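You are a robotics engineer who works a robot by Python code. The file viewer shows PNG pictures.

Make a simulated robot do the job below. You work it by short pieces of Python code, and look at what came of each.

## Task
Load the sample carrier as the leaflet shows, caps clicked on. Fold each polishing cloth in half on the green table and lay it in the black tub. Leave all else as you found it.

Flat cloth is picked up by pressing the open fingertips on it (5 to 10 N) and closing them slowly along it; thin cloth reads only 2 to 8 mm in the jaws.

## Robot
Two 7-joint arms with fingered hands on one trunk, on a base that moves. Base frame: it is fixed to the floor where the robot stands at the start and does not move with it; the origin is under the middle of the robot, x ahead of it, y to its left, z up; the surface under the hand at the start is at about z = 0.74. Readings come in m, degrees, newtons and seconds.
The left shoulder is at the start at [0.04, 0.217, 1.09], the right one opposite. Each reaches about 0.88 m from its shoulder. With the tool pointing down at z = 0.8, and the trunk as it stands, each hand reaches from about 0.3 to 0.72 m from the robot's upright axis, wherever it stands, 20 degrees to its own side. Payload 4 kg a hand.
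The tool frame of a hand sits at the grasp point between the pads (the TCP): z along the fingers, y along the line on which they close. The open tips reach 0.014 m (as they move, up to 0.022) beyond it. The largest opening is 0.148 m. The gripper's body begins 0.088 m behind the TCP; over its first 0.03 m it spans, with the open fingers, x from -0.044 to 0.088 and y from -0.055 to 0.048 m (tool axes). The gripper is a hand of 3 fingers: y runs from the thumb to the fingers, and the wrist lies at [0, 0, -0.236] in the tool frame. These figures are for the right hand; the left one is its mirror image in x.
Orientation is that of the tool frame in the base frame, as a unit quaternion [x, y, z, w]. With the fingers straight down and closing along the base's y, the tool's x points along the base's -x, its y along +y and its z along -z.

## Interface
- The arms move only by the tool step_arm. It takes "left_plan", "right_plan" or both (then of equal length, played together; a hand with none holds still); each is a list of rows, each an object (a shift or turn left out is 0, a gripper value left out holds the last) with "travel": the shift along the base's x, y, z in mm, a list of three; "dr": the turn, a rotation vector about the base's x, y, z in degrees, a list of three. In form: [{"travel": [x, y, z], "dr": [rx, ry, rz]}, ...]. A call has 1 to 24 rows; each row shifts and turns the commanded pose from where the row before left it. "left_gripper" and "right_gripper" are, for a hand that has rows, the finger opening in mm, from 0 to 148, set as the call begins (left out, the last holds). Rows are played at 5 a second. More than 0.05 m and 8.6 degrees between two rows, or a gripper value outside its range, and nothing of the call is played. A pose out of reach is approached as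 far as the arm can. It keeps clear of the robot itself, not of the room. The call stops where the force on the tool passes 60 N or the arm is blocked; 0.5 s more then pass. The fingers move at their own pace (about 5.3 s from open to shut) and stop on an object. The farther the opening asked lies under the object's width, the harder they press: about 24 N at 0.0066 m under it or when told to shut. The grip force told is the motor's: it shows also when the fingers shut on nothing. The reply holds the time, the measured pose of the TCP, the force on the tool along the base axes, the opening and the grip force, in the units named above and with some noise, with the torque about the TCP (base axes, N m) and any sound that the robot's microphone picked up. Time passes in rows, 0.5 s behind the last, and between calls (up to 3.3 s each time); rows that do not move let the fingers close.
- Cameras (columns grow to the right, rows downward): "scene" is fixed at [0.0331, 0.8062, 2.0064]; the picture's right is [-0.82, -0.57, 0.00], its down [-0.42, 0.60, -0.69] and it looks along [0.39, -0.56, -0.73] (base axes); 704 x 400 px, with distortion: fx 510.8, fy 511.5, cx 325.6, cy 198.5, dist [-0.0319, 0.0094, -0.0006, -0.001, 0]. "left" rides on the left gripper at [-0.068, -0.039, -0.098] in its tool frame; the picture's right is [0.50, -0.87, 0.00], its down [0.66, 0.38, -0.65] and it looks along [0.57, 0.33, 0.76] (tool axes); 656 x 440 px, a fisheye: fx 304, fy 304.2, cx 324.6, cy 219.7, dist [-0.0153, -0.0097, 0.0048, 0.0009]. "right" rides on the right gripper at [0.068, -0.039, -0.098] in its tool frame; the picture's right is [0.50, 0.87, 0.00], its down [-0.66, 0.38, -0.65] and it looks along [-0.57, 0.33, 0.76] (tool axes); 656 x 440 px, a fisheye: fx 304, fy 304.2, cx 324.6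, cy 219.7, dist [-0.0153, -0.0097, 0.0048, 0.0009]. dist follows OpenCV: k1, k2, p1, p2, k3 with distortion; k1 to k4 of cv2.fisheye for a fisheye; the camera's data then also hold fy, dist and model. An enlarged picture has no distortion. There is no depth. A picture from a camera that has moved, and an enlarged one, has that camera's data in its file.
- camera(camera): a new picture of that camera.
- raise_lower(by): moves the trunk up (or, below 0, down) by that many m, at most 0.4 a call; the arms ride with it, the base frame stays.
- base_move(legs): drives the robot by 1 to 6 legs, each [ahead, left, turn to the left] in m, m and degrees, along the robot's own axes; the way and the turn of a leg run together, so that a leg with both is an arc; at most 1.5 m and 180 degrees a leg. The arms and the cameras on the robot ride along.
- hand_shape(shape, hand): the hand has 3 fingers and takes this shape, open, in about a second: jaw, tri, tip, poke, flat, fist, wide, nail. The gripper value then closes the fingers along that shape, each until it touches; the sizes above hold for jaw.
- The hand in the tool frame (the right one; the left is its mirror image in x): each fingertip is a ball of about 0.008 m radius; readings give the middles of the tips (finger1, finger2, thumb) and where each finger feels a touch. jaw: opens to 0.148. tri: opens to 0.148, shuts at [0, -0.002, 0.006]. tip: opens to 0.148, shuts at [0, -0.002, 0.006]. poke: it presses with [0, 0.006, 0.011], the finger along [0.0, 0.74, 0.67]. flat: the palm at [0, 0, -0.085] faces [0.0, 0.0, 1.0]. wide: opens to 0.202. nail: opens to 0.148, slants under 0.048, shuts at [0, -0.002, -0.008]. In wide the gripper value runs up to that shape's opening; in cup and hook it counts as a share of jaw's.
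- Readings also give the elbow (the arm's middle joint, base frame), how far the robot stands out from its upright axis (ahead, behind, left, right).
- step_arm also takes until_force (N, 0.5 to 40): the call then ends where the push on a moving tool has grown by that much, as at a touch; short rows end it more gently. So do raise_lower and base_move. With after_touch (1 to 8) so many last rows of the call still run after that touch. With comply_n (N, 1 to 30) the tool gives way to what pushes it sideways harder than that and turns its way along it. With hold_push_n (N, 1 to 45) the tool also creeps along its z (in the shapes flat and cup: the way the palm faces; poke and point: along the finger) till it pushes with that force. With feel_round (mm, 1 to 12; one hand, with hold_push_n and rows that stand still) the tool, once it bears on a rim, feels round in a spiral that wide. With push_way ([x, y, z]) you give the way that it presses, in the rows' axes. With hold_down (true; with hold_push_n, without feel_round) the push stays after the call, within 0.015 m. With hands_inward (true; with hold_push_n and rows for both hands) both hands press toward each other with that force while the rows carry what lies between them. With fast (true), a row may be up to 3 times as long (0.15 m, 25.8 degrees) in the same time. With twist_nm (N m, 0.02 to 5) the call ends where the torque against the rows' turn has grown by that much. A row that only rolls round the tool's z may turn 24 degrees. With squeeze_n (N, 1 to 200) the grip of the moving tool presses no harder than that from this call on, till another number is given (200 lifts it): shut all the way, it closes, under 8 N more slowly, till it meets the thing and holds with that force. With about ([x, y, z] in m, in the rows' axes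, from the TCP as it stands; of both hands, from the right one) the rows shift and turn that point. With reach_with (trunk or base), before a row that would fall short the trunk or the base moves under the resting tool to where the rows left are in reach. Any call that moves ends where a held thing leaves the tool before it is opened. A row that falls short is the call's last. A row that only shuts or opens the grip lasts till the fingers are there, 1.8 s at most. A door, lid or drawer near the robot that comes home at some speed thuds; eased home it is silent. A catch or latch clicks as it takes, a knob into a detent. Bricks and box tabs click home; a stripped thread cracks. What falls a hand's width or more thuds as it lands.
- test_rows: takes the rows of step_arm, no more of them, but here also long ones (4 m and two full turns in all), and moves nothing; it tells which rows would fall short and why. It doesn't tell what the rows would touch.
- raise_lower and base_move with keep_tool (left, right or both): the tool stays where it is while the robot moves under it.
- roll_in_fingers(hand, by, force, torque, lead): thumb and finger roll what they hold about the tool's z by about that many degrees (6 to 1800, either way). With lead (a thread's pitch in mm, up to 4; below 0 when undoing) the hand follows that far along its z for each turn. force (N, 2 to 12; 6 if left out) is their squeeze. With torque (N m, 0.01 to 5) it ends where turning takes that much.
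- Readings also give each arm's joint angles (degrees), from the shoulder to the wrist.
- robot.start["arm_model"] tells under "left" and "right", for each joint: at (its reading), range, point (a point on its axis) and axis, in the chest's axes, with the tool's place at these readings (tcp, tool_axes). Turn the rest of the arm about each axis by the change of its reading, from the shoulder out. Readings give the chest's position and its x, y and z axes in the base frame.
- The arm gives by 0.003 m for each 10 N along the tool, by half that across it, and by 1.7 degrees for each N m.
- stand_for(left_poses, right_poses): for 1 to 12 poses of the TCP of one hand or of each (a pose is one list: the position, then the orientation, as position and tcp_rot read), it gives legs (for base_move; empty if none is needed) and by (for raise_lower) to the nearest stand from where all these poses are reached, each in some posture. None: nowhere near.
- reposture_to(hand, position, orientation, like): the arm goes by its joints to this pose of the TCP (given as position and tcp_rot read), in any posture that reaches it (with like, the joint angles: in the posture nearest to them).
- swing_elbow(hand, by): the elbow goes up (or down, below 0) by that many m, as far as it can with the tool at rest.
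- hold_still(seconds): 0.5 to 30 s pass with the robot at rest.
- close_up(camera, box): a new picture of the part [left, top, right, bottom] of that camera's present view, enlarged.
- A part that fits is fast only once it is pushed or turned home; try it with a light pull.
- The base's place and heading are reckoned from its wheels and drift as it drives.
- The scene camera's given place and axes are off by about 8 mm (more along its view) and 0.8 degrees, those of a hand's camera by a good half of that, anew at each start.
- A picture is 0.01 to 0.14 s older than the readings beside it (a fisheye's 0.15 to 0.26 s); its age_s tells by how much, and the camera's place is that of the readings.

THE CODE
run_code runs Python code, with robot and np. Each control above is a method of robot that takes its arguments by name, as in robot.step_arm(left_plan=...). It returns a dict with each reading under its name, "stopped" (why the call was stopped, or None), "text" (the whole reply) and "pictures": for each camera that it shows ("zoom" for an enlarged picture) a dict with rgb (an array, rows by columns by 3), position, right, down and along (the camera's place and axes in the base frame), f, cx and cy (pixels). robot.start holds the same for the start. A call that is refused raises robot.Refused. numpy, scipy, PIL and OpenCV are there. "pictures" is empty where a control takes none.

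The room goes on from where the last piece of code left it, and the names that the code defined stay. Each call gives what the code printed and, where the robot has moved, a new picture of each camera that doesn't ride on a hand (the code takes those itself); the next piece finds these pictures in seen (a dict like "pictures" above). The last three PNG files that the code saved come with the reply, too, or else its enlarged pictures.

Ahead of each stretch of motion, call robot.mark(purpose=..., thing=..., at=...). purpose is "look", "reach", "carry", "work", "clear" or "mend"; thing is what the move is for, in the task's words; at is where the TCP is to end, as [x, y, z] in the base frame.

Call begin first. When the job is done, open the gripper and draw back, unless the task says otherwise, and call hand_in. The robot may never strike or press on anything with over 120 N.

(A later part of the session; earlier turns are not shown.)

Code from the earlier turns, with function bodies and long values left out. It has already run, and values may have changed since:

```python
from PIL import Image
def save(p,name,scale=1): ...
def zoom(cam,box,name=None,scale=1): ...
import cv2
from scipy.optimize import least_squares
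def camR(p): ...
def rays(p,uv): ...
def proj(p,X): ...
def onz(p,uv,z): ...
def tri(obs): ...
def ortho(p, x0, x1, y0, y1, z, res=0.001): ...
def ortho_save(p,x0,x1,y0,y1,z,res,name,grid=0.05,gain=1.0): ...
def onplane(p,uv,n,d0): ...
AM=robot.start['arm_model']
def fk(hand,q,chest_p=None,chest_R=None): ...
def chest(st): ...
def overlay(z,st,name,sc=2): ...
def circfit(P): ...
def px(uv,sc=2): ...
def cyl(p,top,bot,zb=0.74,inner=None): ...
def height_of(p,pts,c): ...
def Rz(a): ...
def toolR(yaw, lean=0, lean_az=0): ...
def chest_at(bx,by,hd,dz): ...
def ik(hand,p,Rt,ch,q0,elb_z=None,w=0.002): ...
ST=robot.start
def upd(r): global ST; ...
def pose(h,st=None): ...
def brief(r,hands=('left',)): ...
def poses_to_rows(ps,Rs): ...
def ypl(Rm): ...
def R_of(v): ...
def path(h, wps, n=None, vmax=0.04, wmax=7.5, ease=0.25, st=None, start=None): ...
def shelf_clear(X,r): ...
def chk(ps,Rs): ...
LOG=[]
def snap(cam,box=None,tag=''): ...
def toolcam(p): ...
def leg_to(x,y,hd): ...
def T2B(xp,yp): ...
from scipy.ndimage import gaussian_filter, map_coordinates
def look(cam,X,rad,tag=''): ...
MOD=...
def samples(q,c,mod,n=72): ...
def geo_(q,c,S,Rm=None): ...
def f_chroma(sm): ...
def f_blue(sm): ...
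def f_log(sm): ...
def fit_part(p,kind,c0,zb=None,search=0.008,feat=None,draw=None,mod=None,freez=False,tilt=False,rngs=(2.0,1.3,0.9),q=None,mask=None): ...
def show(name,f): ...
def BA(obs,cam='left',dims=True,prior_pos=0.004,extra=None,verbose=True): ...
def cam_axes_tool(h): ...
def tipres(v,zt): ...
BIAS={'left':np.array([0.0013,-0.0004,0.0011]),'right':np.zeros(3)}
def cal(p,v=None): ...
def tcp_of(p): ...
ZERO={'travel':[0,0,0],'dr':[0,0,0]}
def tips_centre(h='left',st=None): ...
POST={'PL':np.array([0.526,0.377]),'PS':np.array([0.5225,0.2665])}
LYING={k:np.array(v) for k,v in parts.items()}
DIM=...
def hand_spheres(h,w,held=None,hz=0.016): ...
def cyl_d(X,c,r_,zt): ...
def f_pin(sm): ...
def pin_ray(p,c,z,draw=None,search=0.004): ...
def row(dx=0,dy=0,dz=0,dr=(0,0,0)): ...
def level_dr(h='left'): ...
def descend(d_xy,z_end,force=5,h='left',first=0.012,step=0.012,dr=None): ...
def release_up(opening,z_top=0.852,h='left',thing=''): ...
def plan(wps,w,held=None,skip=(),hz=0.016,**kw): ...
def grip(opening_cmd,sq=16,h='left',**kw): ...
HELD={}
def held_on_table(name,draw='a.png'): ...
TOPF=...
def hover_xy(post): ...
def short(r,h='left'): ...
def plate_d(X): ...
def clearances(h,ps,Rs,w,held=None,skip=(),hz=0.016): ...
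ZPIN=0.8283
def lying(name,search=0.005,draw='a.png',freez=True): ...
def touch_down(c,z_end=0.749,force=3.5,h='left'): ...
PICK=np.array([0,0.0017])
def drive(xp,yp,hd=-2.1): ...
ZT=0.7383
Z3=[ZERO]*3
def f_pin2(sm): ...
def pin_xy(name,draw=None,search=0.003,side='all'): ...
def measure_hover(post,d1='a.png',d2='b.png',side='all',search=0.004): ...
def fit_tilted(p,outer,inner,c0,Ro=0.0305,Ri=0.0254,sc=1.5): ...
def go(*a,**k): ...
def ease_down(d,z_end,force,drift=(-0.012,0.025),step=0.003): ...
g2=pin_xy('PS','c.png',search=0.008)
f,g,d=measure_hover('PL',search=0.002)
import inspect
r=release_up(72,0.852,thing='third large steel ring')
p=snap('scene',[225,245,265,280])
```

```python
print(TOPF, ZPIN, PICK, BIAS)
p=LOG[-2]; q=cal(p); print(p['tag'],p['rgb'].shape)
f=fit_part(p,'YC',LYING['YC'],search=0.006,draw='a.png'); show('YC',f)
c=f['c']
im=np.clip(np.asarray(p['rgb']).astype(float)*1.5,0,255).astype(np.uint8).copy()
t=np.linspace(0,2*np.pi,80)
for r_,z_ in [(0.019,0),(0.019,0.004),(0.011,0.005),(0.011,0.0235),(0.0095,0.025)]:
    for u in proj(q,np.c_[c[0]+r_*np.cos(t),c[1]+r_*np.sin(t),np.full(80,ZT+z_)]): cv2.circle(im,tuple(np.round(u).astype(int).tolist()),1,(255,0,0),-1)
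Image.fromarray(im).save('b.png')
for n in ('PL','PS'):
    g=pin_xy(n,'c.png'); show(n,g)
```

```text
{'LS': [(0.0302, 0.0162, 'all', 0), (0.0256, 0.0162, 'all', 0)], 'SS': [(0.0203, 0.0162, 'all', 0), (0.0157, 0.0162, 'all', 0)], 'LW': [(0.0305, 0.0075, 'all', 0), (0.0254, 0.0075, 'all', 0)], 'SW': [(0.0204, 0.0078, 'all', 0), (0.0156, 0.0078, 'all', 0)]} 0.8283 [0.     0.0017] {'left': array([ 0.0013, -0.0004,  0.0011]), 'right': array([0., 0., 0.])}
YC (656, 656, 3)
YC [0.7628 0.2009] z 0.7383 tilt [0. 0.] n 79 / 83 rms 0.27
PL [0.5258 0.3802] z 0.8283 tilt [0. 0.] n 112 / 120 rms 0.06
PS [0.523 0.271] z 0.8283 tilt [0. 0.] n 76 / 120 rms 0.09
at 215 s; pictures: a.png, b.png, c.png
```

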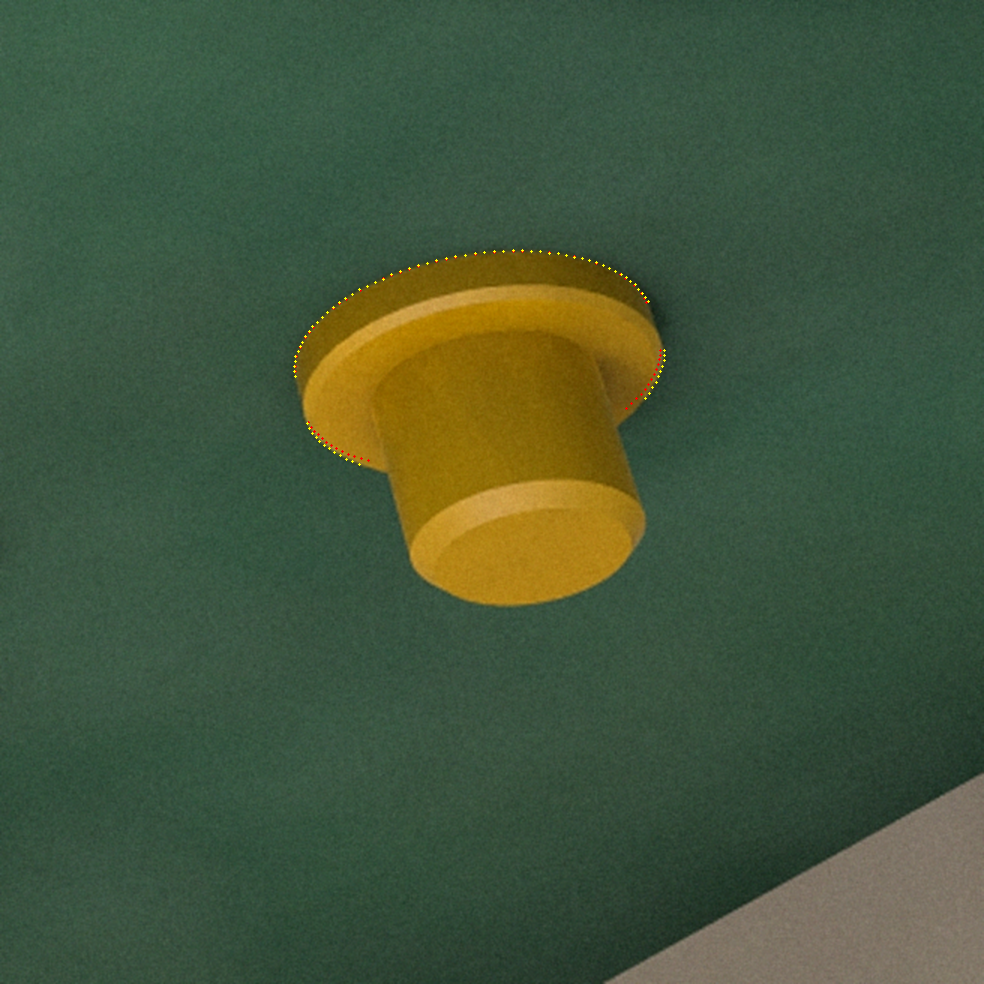

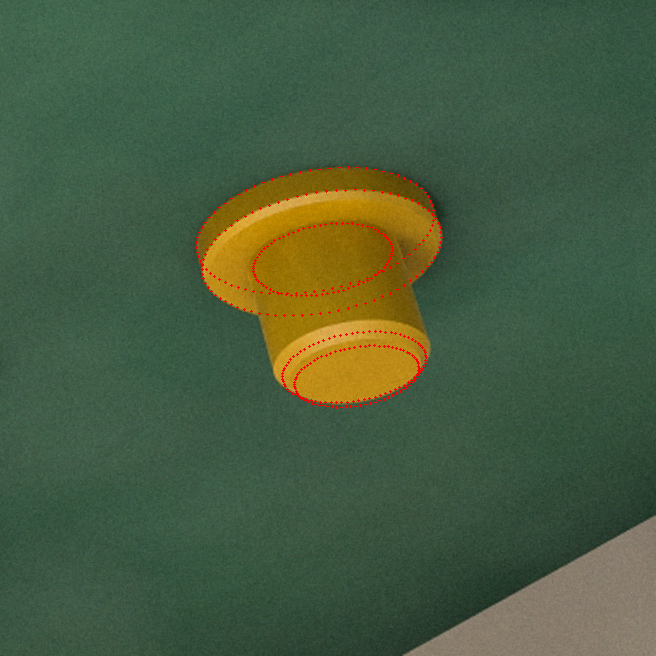

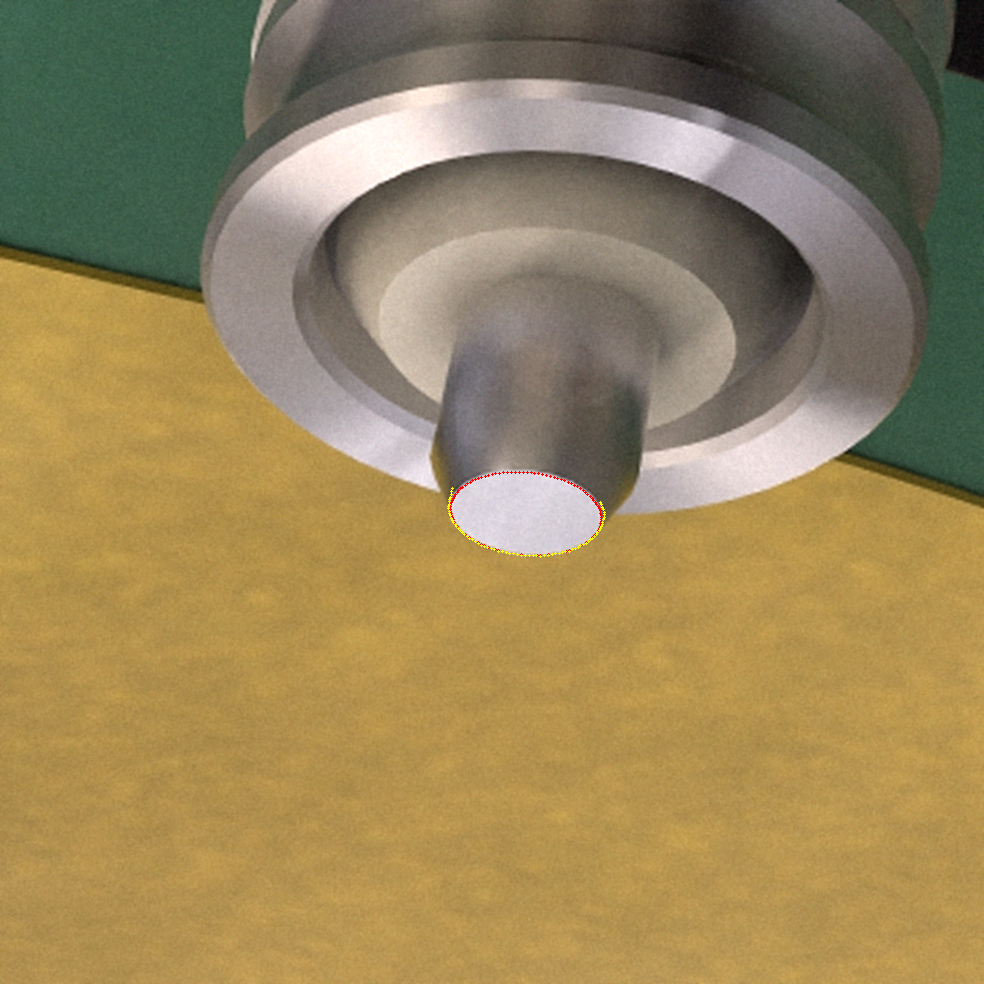

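```python
LYING['YC']=np.array([0.7625,0.2015]); POST['PL']=np.array([0.5256,0.3803])
def test(h,wps,**kw):
    ps,Rs=path(h,wps,**kw); rows=poses_to_rows(ps,Rs); t=robot.test_rows(**{h+'_plan':rows})['text']; return len(rows),t[:400]
for lx,ly in [(0,0),(1.5,0.7),(3,1.5)]:
    w=[[0.60,0.345,0.845,148,20,0],[0.70,0.255,0.80,148,20,0],[0.755,0.208,0.787,148,8,0],[0.7625,0.2032,0.762,148,lx,ly]]
    print(lx,ly,test('left',w))
for lx,ly in [(0,0),(4,-1.3),(6,-2),(8,-2.6)]:
    w=[[0.60,0.33,0.845,148,20,0],[0.70,0.0,0.80,148,20,0],[0.80,-0.24,0.79,148,14,-3],[0.821,-0.269,0.764,148,lx,ly]]
    print(lx,ly,test('left',w,vmax=0.048,ease=0.1))
```

```text
0 0 (13, 'every row is in reach\nleft fingertips at the last pose, as now bent (base frame): [[0.72, 0.206, 0.757], [0.782, 0.167, 0.756], [0.785, 0.24, 0.756]]')
1.5 0.7 (13, 'every row is in reach\nleft fingertips at the last pose, as now bent (base frame): [[0.72, 0.206, 0.756], [0.783, 0.166, 0.756], [0.785, 0.24, 0.757]]')
3 1.5 (13, 'every row is in reach\nleft fingertips at the last pose, as now bent (base frame): [[0.72, 0.206, 0.755], [0.783, 0.167, 0.756], [0.785, 0.24, 0.758]]')
0 0 (20, 'every row is in reach\nleft fingertips at the last pose, as now bent (base frame): [[0.778, -0.267, 0.759], [0.841, -0.306, 0.758], [0.844, -0.232, 0.758]]')
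4 -1.3 (19, 'every row is in reach\nleft fingertips at the last pose, as now bent (base frame): [[0.779, -0.267, 0.756], [0.841, -0.306, 0.76], [0.844, -0.232, 0.759]]')
6 -2 (19, 'every row is in reach\nleft fingertips at the last pose, as now bent (base frame): [[0.779, -0.267, 0.754], [0.841, -0.306, 0.761], [0.844, -0.232, 0.759]]')
8 -2.6 (19, 'every row is in reach\nleft fingertips at the last pose, as now bent (base frame): [[0.779, -0.267, 0.753], [0.842, -0.306, 0.762], [0.844, -0.232, 0.759]]')
at 215 s; pictures: scene
```

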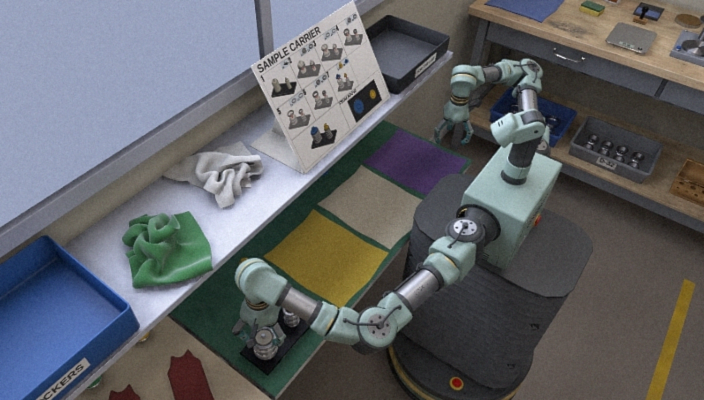

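```python
ch=(np.array(ST['chest position']),np.array(ST['chest axes']).T); q0=np.array(ST['left_joint angles'])
P,A,T=fk('left',q0,*ch); print(P.round(3)); print(AM['left']['range'])
for X,l in [([0.7625,0.2032,0.762],(0,0)),([0.821,-0.269,0.762],(0,0)),([0.821,-0.269,0.762],(4,-1.3))]:
    q,e,P=ik('left',np.array(X),R_of([148,*l]),ch,q0,elb_z=0.97); print(q.round(0),'err %.4f'%e,'elbow',P[3].round(3),'sh-wr',np.linalg.norm(P[5]-P[1]).round(3))
w=[[0.575,0.365,0.855,148,14,0],[0.66,0.30,0.825,148,22,0],[0.725,0.238,0.797,148,16,0],[0.7595,0.2062,0.783,148,3,0]]
plan(w,56)
```

```text
[[ 0.205 -0.141  0.981]
 [ 0.207 -0.071  0.981]
 [ 0.216  0.038  0.98 ]
 [ 0.265  0.291  0.99 ]
 [ 0.34   0.34   1.02 ]
 [ 0.51   0.382  1.09 ]
 [ 0.512  0.382  1.035]
 [ 0.52   0.382  0.855]]
[[-66.0, 170.0], [-23.0, 147.0], [-147.0, 147.0], [2.0, 144.0], [-164.0, 164.0], [-164.0, 164.0], [-172.0, 172.0]]
[  86.   46.  -74.   44. -142.  120.   15.] err 0.0000 elbow [0.487 0.165 0.97 ] sh-wr 0.62
[  88.  -11.  -56.   15. -164.  119.   43.] err 0.0001 elbow [ 0.559 -0.174  0.984] sh-wr 0.645
[  87.   -0.  -74.   38. -143.  114.   59.] err 0.0000 elbow [ 0.571 -0.113  0.97 ] sh-wr 0.628
12 rows {'shelf': (-0.0039, 6.5), 'wall': (-13.9111, 12.0), 'table': (-10.3993, 6.0)}
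at 215 s; pictures: none, as the robot has not moved
```

```python
w=[[0.580,0.365,0.851,148,16,0],[0.645,0.31,0.812,148,25,0],[0.71,0.25,0.793,148,19,0],[0.7595,0.2062,0.781,148,3,0]]
plan(w,0.056)
w2=[[0.580,0.365,0.851,148,16,0],[0.645,0.31,0.812,148,25,0],[0.71,0.25,0.795,148,19,0],[0.7605,0.2052,0.783,148,2,0]]
plan(w2,0.056)
```

```text
12 rows {'shelf': (0.0169, 7.2), 'table': (0.0252, 10.0), 'PL': (-0.0022, 2.5), 'PS': (0.0283, 5.8), 'YC': (0.0055, 11.0)}
12 rows {'shelf': (0.0154, 10.5), 'table': (0.0276, 10.0), 'PL': (-0.0023, 2.5), 'PS': (0.0283, 5.8), 'YC': (0.0076, 10.8)}
at 215 s; pictures: none, as the robot has not moved
```

```python
w=[[0.555,0.374,0.864,148,9,0],[0.605,0.345,0.848,148,22,0],[0.655,0.303,0.811,148,25,0],[0.712,0.25,0.795,148,18,0],[0.7605,0.2052,0.783,148,2,0]]
c=plan(w,0.056); c2=plan(w,0.07)
assert min(v[0] for v in c.values())>0.005
robot.mark(purpose='reach',thing='yellow cap',at=[0.7625,0.2032,0.763])
r=go('left',w,grip=56,extra=Z3[:2]); short(r,'left')
MOD['YC']=[(0.019,0.0,'near',1),(0.019,0.004,'far',1)]
f=lying('YC',draw='a.png',freez=False)
p=snap('left'); save(p,'b.png',2)
```

```text
12 rows {'shelf': (0.015, 9.8), 'table': (0.028, 10.2), 'PL': (0.0095, 2.5), 'YC': (0.0075, 11.0)}
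12 rows {'shelf': (0.015, 9.8), 'table': (0.0269, 10.0), 'PL': (0.0068, 2.8), 'YC': (0.0098, 10.5)}
rows 14 clear 0.015
t 218.3 | p [0.7605, 0.2055, 0.7833] ypl [148.    1.8   0.1] F [-0.3, 0.4, 0.4] w 0.0559 g 0.1 | elbow [0.474, 0.183, 0.978] q [87.3, 49.9, -73.1, 50.8, -142.9, 121.8, 17.4] chest z 0.9801 base [0.1598, -0.2839, -1.7] []
YC [0.7612 0.2008] z 0.7383 tilt [0. 0.] n 85 / 114 rms 0.10
at 218 s; pictures: scene, a.png, b.png
```

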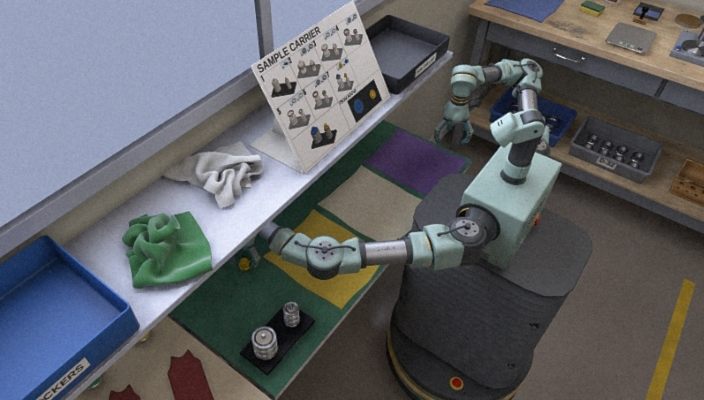

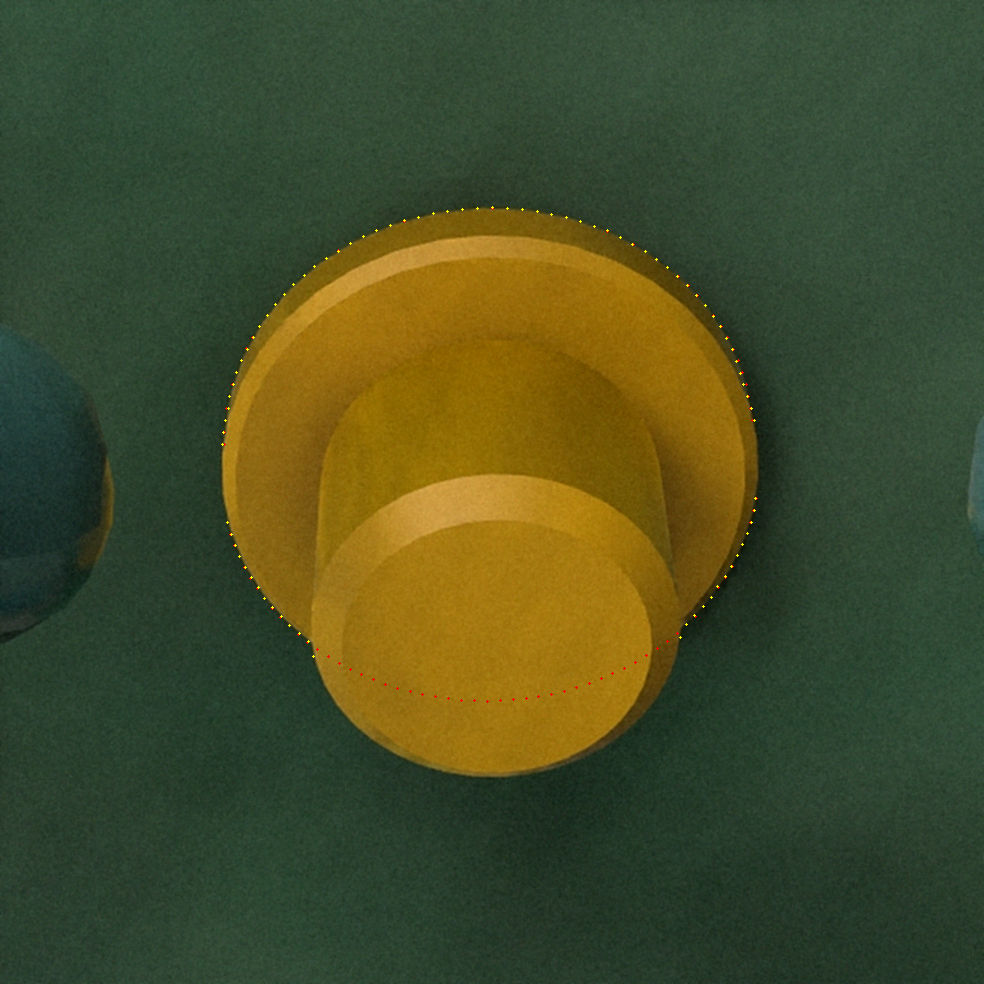

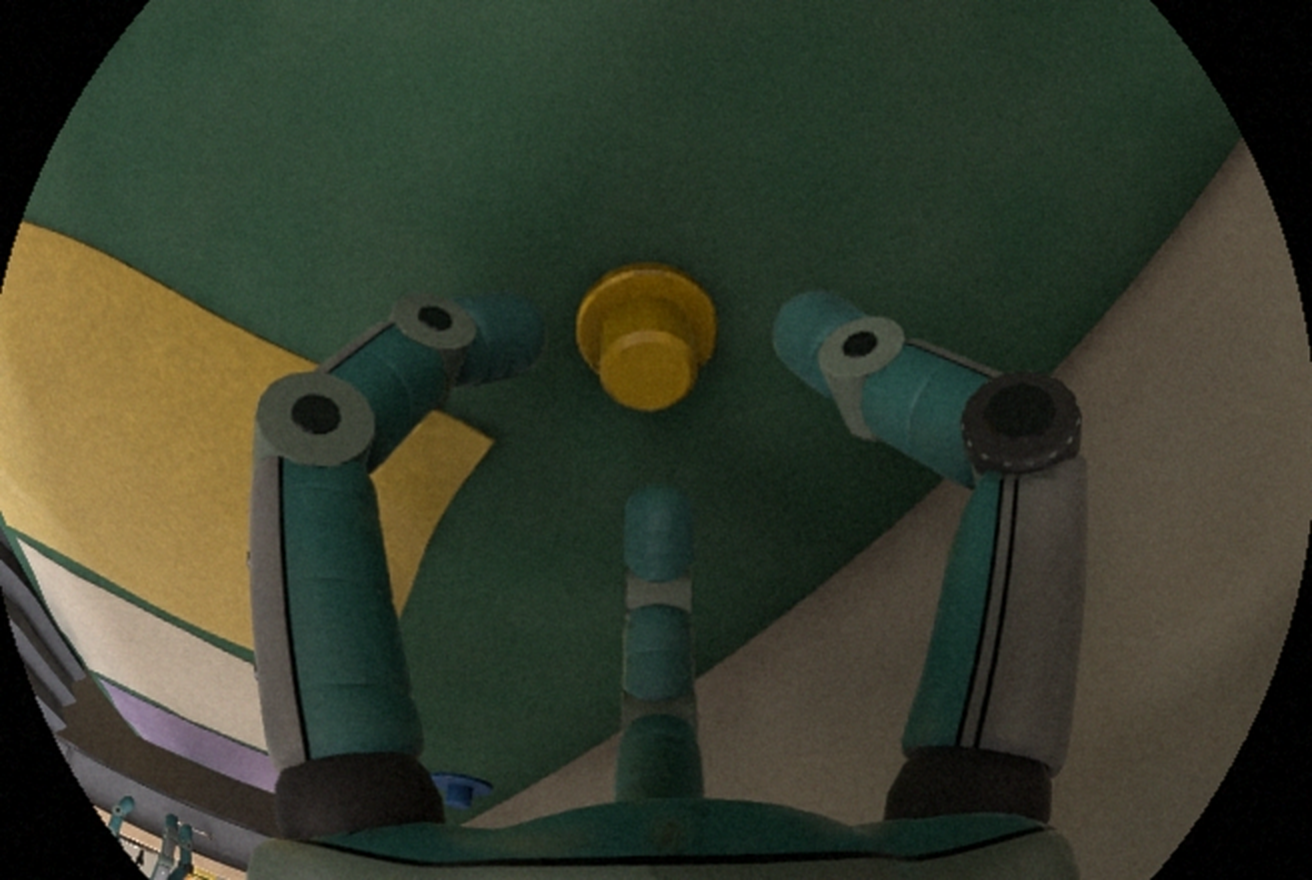

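```python
p=f['p']; q=cal(p); c=f['c']; LYING['YC']=c.copy()
def circ_rz(pts,scale=1.5):
    uv=(np.array(pts,float)+.5)/scale-.5
    def res(v): X=np.array([onz(q,u,v[1]) for u in uv]).reshape(-1,3); return (np.linalg.norm(X[:,:2]-c,axis=1)-v[0])*1e3
    s=least_squares(res,[0.012,0.755],x_scale=.001); return (s.x[0]*1e3).round(2),((s.x[1]-ZT)*1e3).round(2),s.fun.round(2)
print('knob top',circ_rz([(498,520),(343,635),(652,635),(495,770)]))
print('knob shoulder',circ_rz([(498,474),(312,615),(680,615)]))
print('knob foot',circ_rz([(492,338),(322,470),(661,470)]))
print('flange top',circ_rz([(492,257),(236,475),(745,475)]))
print('flange sh',circ_rz([(492,236),(223,470),(758,470)]))
```

```text
knob top (np.float64(9.91), np.float64(23.68), array([-0.05,  0.02,  0.07, -0.04]))
knob shoulder (np.float64(11.96), np.float64(21.79), array([-0.  ,  0.02, -0.01]))
knob foot (np.float64(12.01), np.float64(4.81), array([ 0.01, -0.1 ,  0.09]))
flange top (np.float64(17.9), np.float64(4.9), array([ 0.01, -0.07,  0.06]))
flange sh (np.float64(18.89), np.float64(3.95), array([ 0.01, -0.1 ,  0.09]))
at 218 s; pictures: none, as the robot has not moved
```

```python
MOD['YC']=[(0.0189,0.0,'near',1),(0.0189,0.004,'side',1)]
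TOPF['YC']=[(0.0099,0.0238,'all',0),(0.01196,0.0219,'near',0),(0.0179,0.0049,'near',0),(0.0189,0.004,'near',0)]
DIM['YC']=(0.019,0.024); DIM['BC']=(0.029,0.024)
t=c+PICK
robot.mark(purpose='reach',thing='yellow cap',at=[t[0],t[1],0.762])
r=go('left',[[t[0],t[1],0.762,148,0,0]],n=3,grip=42); short(r,'left')
r=grip(0,20); short(r,'left')
if r['left_grip_force']<15: r=upd(robot.step_arm(left_plan=[ZERO,ZERO])); short(r,'left')
print(ST['left_touch'],ST['left_fingertips'])
tt,Rm=pose('left'); p=look('left',[tt[0],tt[1],ZT+0.012],0.033,'YCheld')
f=fit_part(p,'YC',c,search=0.003,freez=True,draw='a.png'); show('flange',f)
f2=fit_part(p,'YC',f['c'],zb=ZT,search=0,freez=True,tilt=True,feat=f_log,mod=TOPF['YC'],draw='b.png',rngs=(1.0,0.6,0.4)); show('top',f2)
```

```text
rows 3 clear 0.016
t 219.5 | p [0.7615, 0.2032, 0.7621] ypl [147.8   0.1   0.1] F [0.1, 1.0, 0.7] w 0.0414 g 0.1 | elbow [0.48, 0.176, 0.969] q [85.5, 48.5, -73.3, 48.4, -142.4, 120.4, 17.3] chest z 0.9802 base [0.1598, -0.2839, -1.7] []
t 221.1 | p [0.7612, 0.2028, 0.7617] ypl [147.8   0.1   0.1] F [-0.5, 0.1, 0.1] w 0.0222 g 20.0 | elbow [0.4801, 0.177, 0.968] q [85.4, 48.6, -73.2, 48.7, -142.4, 120.4, 17.5] chest z 0.9801 base [0.1598, -0.2839, -1.7] []
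[[-0.0108, 0.0062, 0.0055], [0.0118, 0.0059, 0.0054], [0.0005, -0.0122, 0.005]] [[-0.0147, 0.0079, 0.0052], [0.0139, 0.0093, 0.0049], [-0.0004, -0.0163, 0.0049]]
flange [0.7614 0.2013] z 0.7403 tilt [0. 0.] n 50 / 82 rms 0.12
top [0.7601 0.2042] z 0.7416 tilt [3.9 1.4] n 137 / 288 rms 0.14
at 221 s; pictures: scene, a.png, b.png
```

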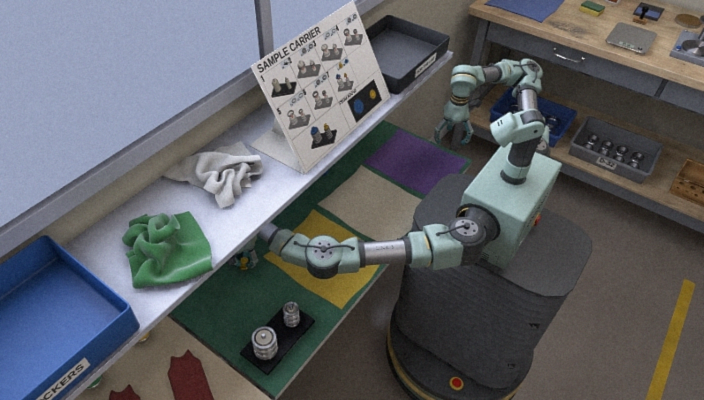

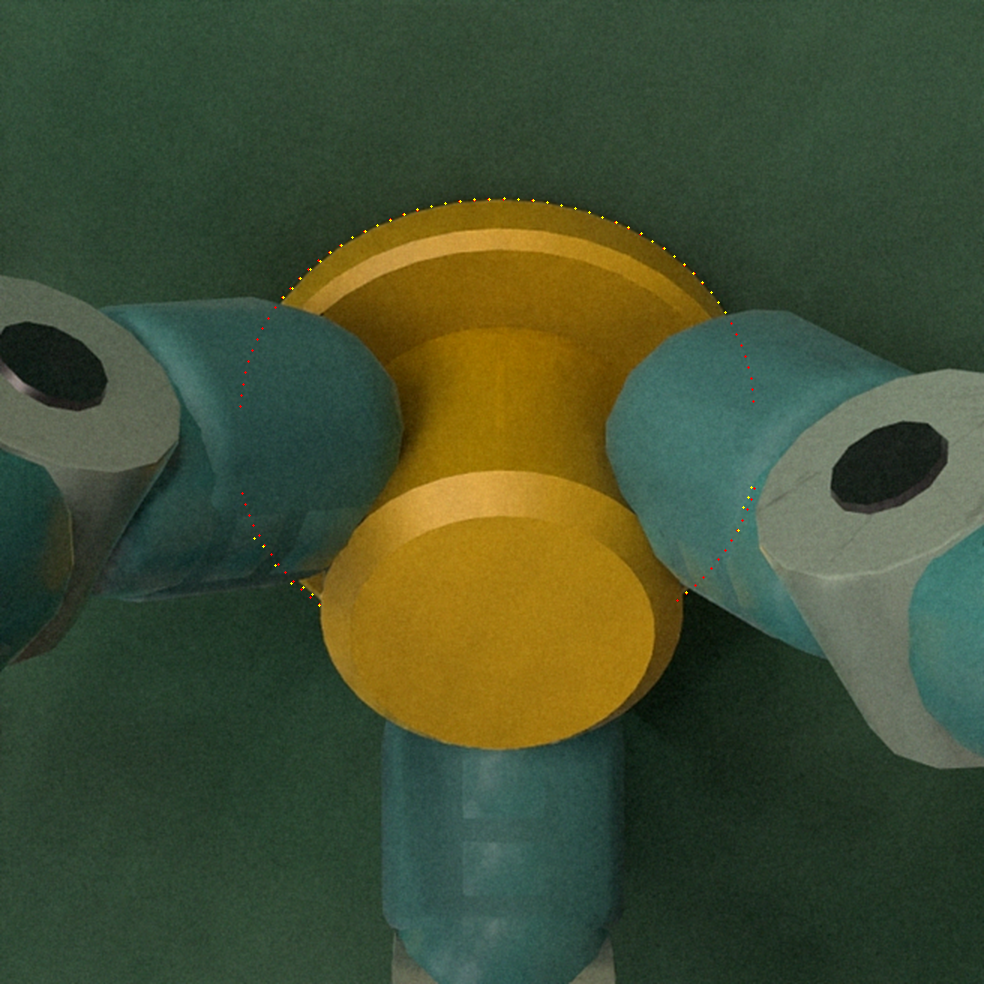

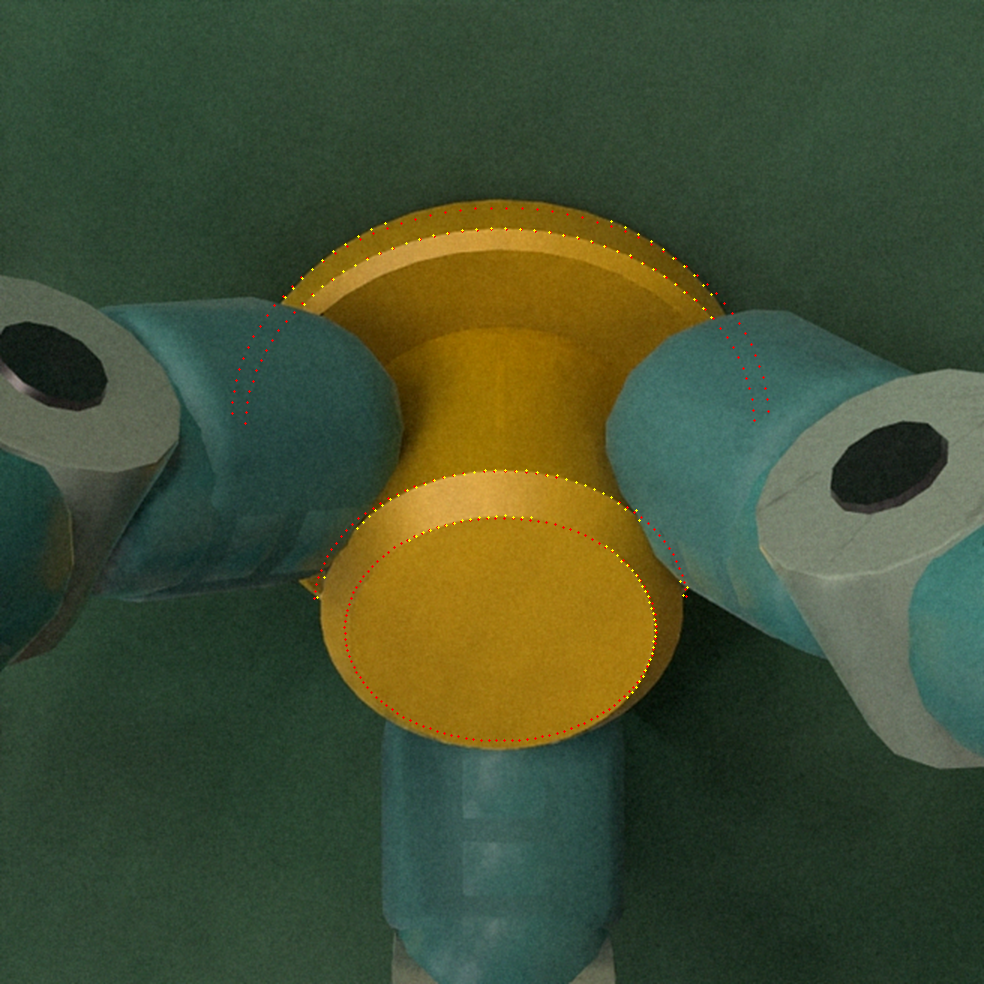

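```python
def cap_fit(p,k,X0,draw=None,tilt=True,rngs=(0.9,0.6,0.4)):
    Rf={'YC':0.0189,'BC':RBC}[k]
    mod=[(Rf,0,'near',1),(Rf,0.004,'near',1),(Rf-0.001,0.0049,'near',-1),(0.01196,0.0219,'near',1),(0.0099,0.0238,'near',-1),(0.01196,0.0219,'side',1)]
    im=gaussian_filter(np.asarray(p['rgb']).astype(float),(2,2,0))
    if k=='YC': col=(im[...,0]-im[...,2])/(im.sum(2)+20)>0.22; feat=lambda s: np.log(s[...,0]+15)
    else: col=(im[...,2]-im[...,1])/(im.sum(2)+20)>0.10; feat=lambda s: np.log(np.maximum(s[...,2]-0.5*s[...,1],0)+15)
    def mask(q,uv,S):
        c=uv.mean(0); out=np.ones(len(uv),bool)
        for i in range(len(mod)):
            m=S[:,0]==i; cc=proj(q,[np.array(X0)+[0,0,mod[i][1]]])[0]; d=cc-uv[m]; d/=np.linalg.norm(d,axis=1)[:,None]
            for s in (6,12): out[m]&=map_coordinates(col.astype(float),[(uv[m]+s*d)[:,1],(uv[m]+s*d)[:,0]],order=0,mode='nearest')>0.5
        return out
    return fit_part(p,k,X0[:2],zb=X0[2],search=0,freez=True,tilt=tilt,feat=feat,mod=mod,draw=draw,rngs=rngs,mask=mask)
RBC=0.0289
g=cap_fit(p,'YC',[0.7614,0.2008,0.7395],draw='a.png',rngs=(0.7,0.5,0.4)); show('cap',g)
g0=cap_fit(LOG[[i for i,l in enumerate(LOG) if l['tag']=='YC'][-1]],'YC',[*c,ZT],draw='b.png',rngs=(0.7,0.5,0.4)); show('before',g0)
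```

```text
cap [0.7618 0.2009] z 0.7393 tilt [ 0.1 -0.2] n 191 / 305 rms 0.07
before [0.7611 0.2009] z 0.7385 tilt [ 0.1 -0.3] n 264 / 311 rms 0.07
at 221 s; pictures: a.png, b.png
```

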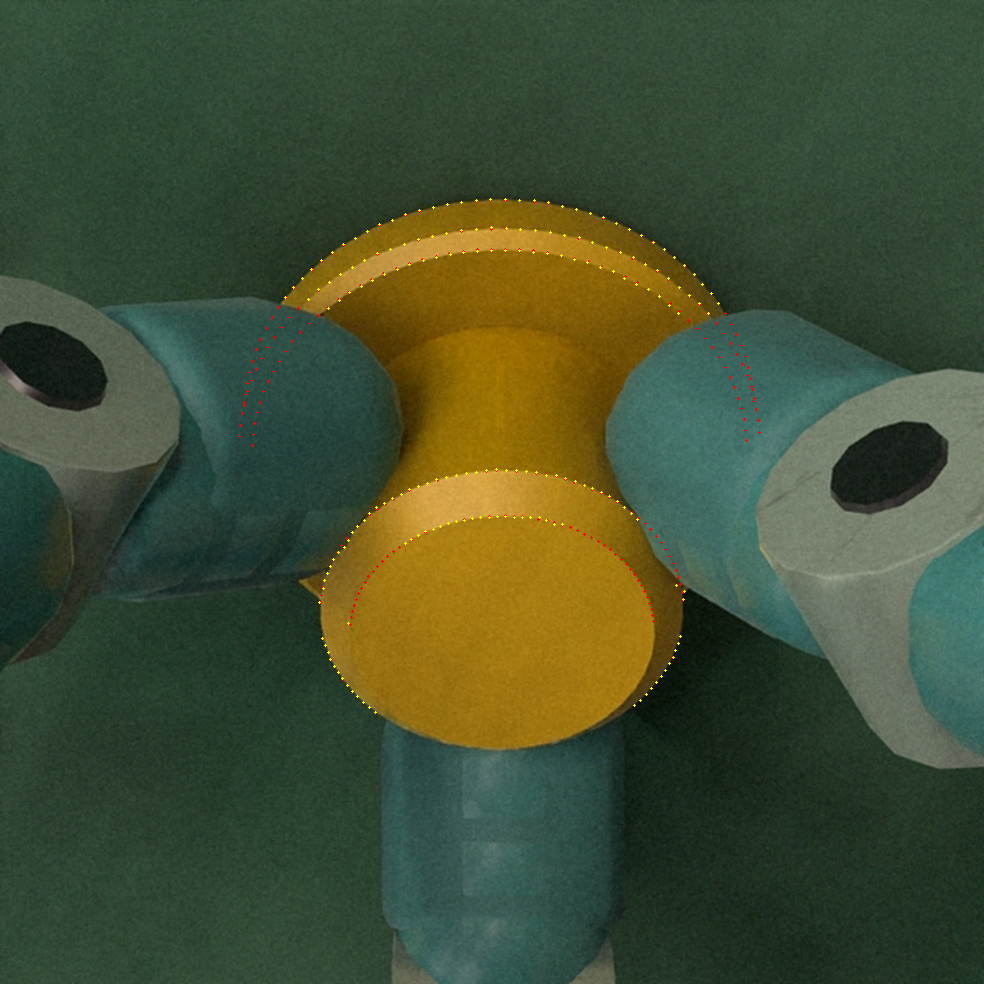

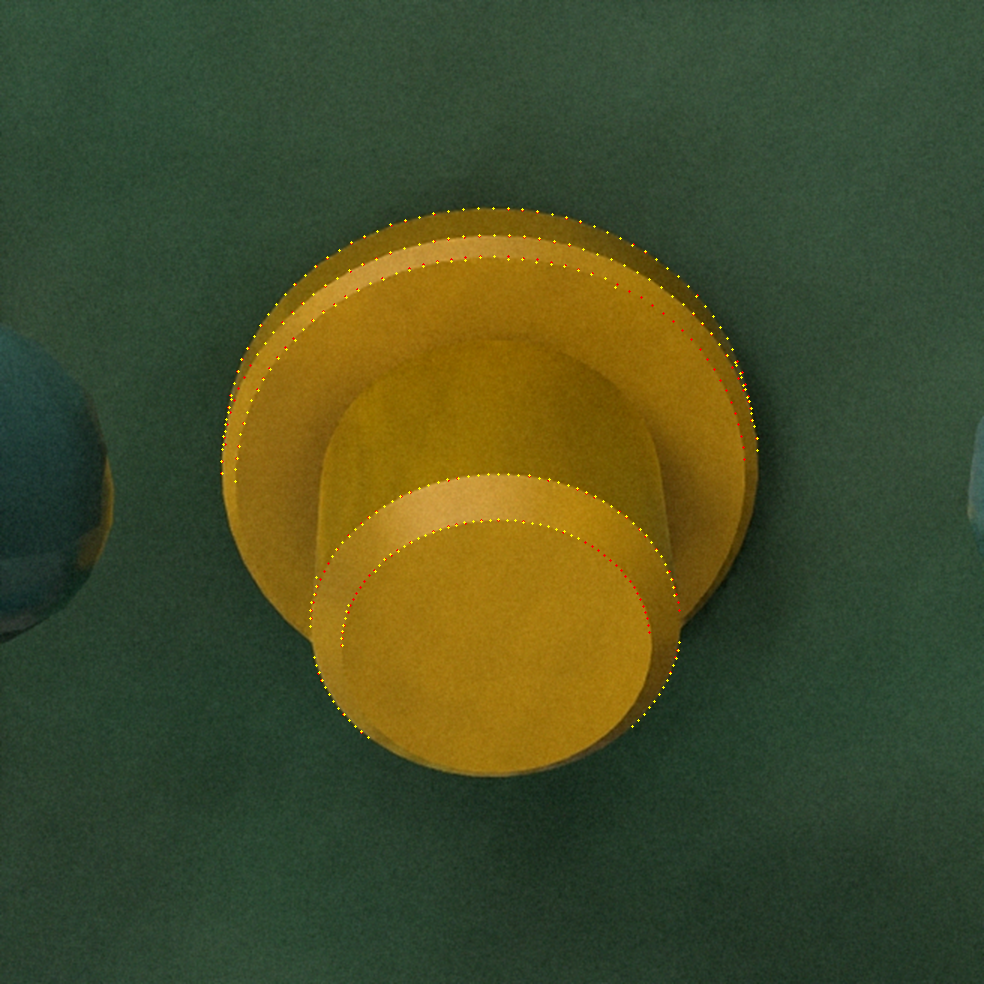

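```python
tt,Rm=tcp_of(p); HELD['off']=(np.r_[g['c'],g['z']]-tt)@Rm; HELD['kind']='YC'; print(HELD['off'])
LYING.pop('YC',None)
hx=hover_xy('PS'); u=np.array([np.cos(np.radians(312)),np.sin(np.radians(312))]); h1=hx+0.016*u; zh=ZPIN+0.015+HELD['off'][2]
w=[[0.758,0.2035,0.777,148,2,0],[0.715,0.212,0.795,148,17,0],[0.655,0.228,0.813,148,25,0],[0.605,0.242,0.852,148,21,0],[0.565,0.253,0.870,148,10,0],[h1[0],h1[1],zh,148,0,0]]
c=plan(w,0.024,held='YC',hz=0.0224); print(h1,zh)
```

```text
[0.0015 0.0013 0.0224]
12 rows {'shelf': (0.0091, 12.0), 'table': (0.0005, 0.0), 'PS': (0.0118, 12.0)}
[0.5329 0.2632] 0.8657025728750344
at 221 s; pictures: none, as the robot has not moved
```

```python
u=np.array([np.cos(np.radians(295)),np.sin(np.radians(295))]); h1=hx+0.015*u
w=[[0.758,0.2035,0.777,148,2,0],[0.715,0.210,0.795,148,17,0],[0.655,0.223,0.813,148,25,0],[0.605,0.236,0.852,148,21,0],[0.563,0.249,0.870,148,10,0],[h1[0],h1[1],zh,148,0.5,0]]
c=plan(w,0.024,held='YC',hz=0.0224)
robot.mark(purpose='carry',thing='yellow cap',at=[hx[0],hx[1],0.838])
r=go('left',w,vmax=0.034,extra=Z3); short(r,'left')
def cap_hover(post,k,side='all'):
    t,Rm=pose('left'); X=t+Rm@HELD['off']
    p=look('left',X+[0,0,0.010],DIM[k][0]+0.016); t,Rm=tcp_of(p); X=t+Rm@HELD['off']
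    f=cap_fit(p,k,X,draw='a.png',rngs=(0.8,0.5,0.4)); show('held',f); print('expected',X)
    g=pin_xy(post,'b.png',search=0.003,side=side); show(post,g); d=g['c']-f['c']; print('to go, mm',d*1e3); return f,g,d
f,g,d=cap_hover('PS','YC')
```

```text
12 rows {'shelf': (0.0128, 5.2), 'table': (0.0005, 0.0), 'PS': (0.0117, 12.0)}
rows 16 clear 0.014
t 224.5 | p [0.5286, 0.2619, 0.8657] ypl [148.2   0.4   0. ] F [0.3, -0.1, -0.1] w 0.0222 g 20.4 | elbow [0.271, 0.292, 0.988] q [77.3, 86.2, -52.9, 97.7, -150.0, 150.6, 9.5] chest z 0.9802 base [0.1598, -0.2839, -1.7] []
held [0.5295 0.2598] z 0.8430 tilt [-0.1  0. ] n 132 / 311 rms 0.09
expected [0.5294 0.26   0.8434]
PS [0.5194 0.2709] z 0.8283 tilt [0. 0.] n 52 / 120 rms 0.19
to go, mm [-10.1053  11.0871]
at 224 s; pictures: scene, a.png, b.png
```

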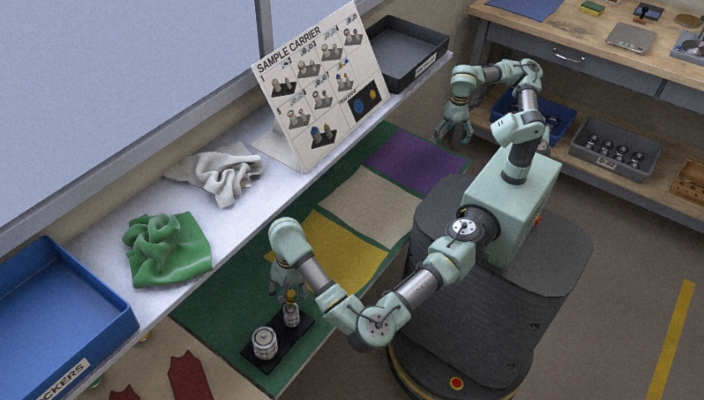

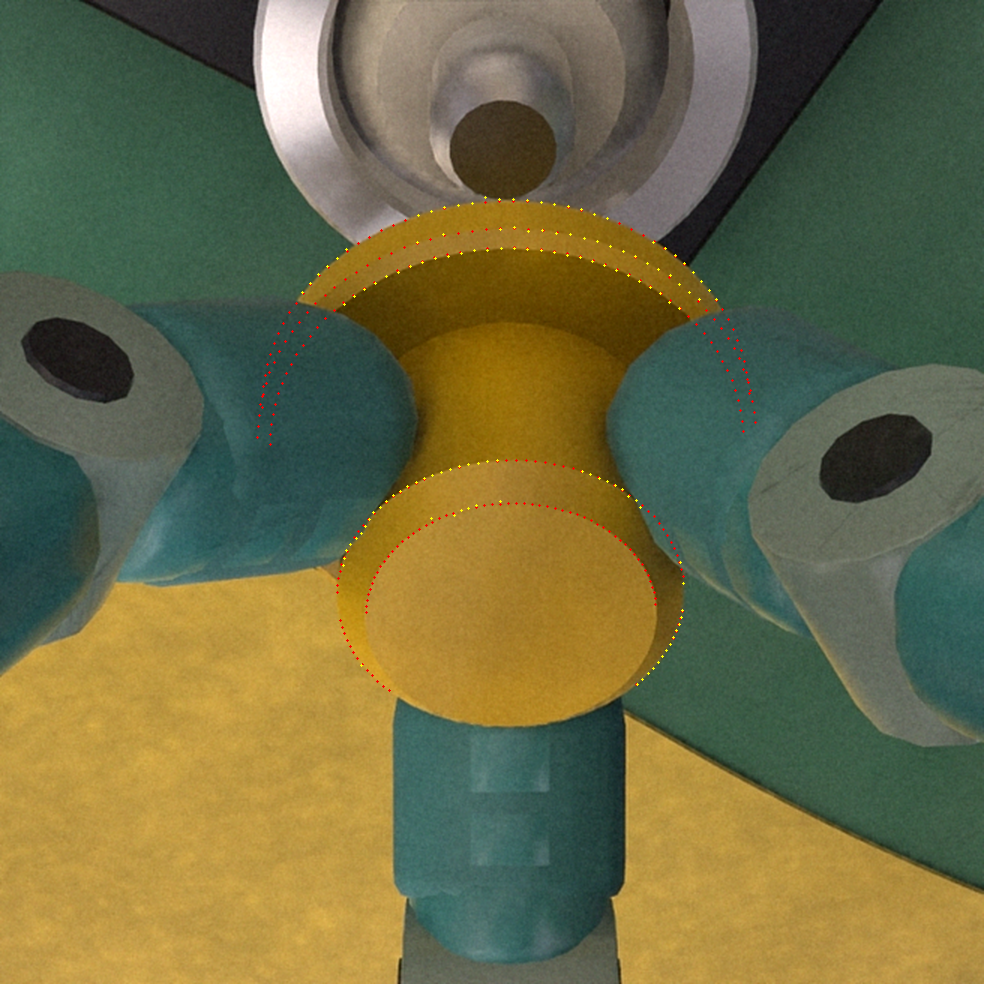

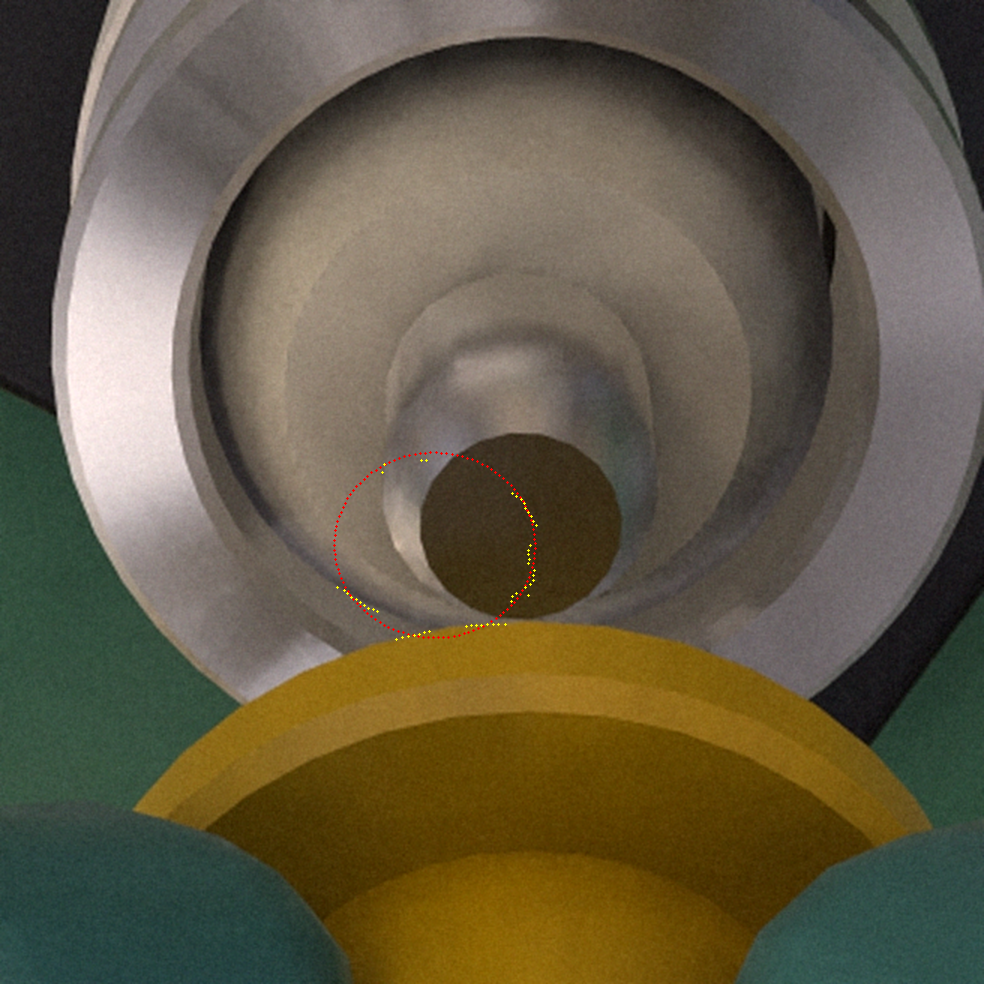

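```python
def pin_dark(p,post,draw='b.png'):
    return fit_part(p,'pin',POST[post],zb=ZPIN,mod=[(0.0042,0,'all',-1)],feat=f_log,search=0.003,rngs=(0.8,0.5,0.4),draw=draw)
g=pin_dark(g['p'],'PS'); show('PS',g); d=g['c']-f['c']; print(d*1e3)
```

```text
PS [0.5222 0.2734] z 0.8283 tilt [0. 0.] n 120 / 120 rms 0.04
[-7.3419 13.5385]
at 224 s; pictures: b.png
```

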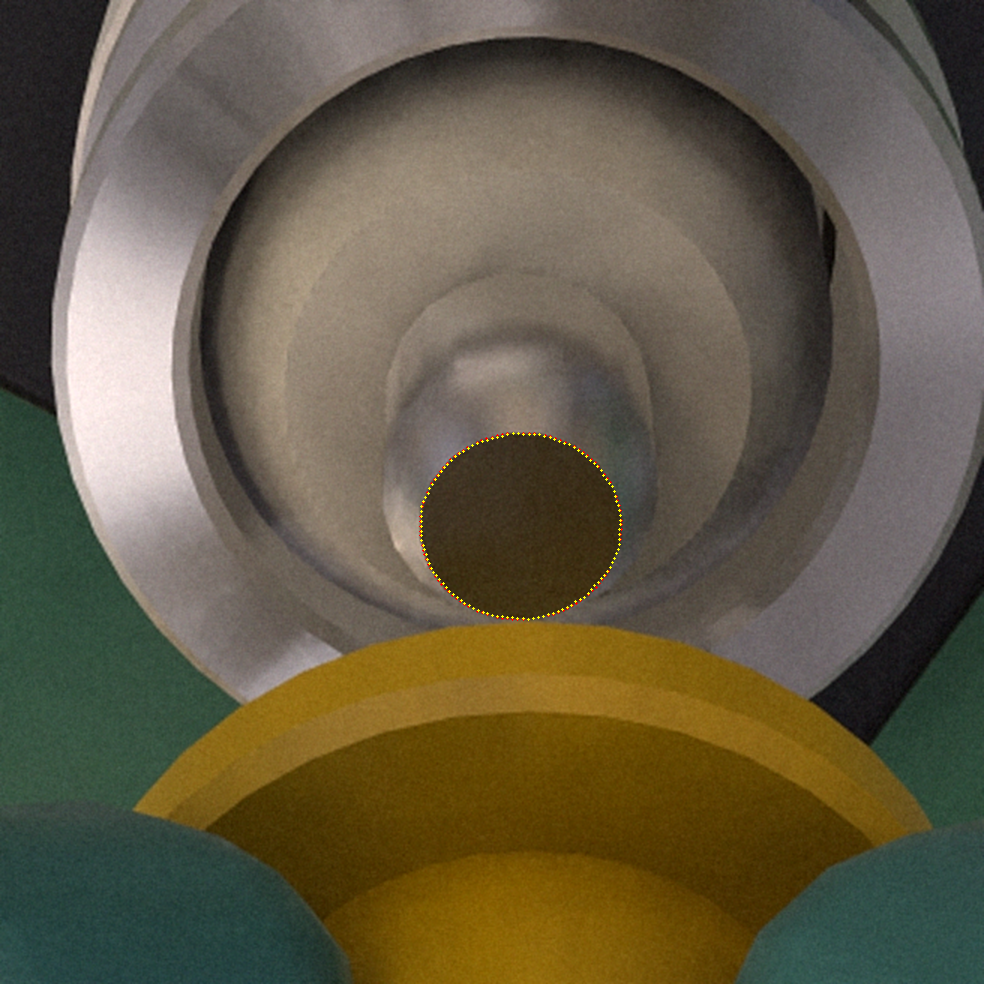

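```python
POST['PS']=g['c'].copy()
def onto_pin(d,z_bottom,force=6):
    p=pose('left')[0]; drop=z_bottom-(ZPIN+0.005)
    rows=[row(d[0]*0.55,d[1]*0.55,-drop*0.25),row(d[0]*0.4,d[1]*0.4,-drop*0.35),row(d[0]*0.05,d[1]*0.05,-drop*0.4)]+[row(0,0,-0.003)]*7
    return upd(robot.step_arm(left_plan=rows,until_force=force))
robot.mark(purpose='carry',thing='yellow cap',at=[hx[0],hx[1],0.838])
r=onto_pin(d,f['z']); short(r,'left'); print(r['text'].splitlines()[-3:])
t,Rm=pose('left'); print('cap bottom',t+Rm@HELD['off'])
p=look('left',[*POST['PS'],0.825],0.035); save(p,'a.png',1.5)
```

```text
t 227.4 | p [0.5213, 0.2754, 0.8408] ypl [148.2   0.4   0.1] F [-0.4, -0.2, 2.6] w 0.0226 g 20.0 | elbow [0.253, 0.294, 0.989] q [72.1, 89.4, -53.5, 98.0, -140.3, 138.0, 16.5] chest z 0.9801 base [0.1598, -0.2839, -1.7] ["stopped in row 10 (left hand): the force on the tool changed by as much as was asked; the commanded pose now lies on the row's line, as far along as the tool got"]
['chest position: [0.1638, -0.284, 0.9801]', 'chest axes: [[0.9995, -0.0329, -0.0026], [0.0329, 0.9995, -0.0005], [0.0026, 0.0004, 1.0]]', "stopped in row 10 (left hand): the force on the tool changed by as much as was asked; the commanded pose now lies on the row's line, as far along as the tool got"]
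cap bottom [0.5221 0.2735 0.8184]
at 227 s; pictures: scene, a.png
```

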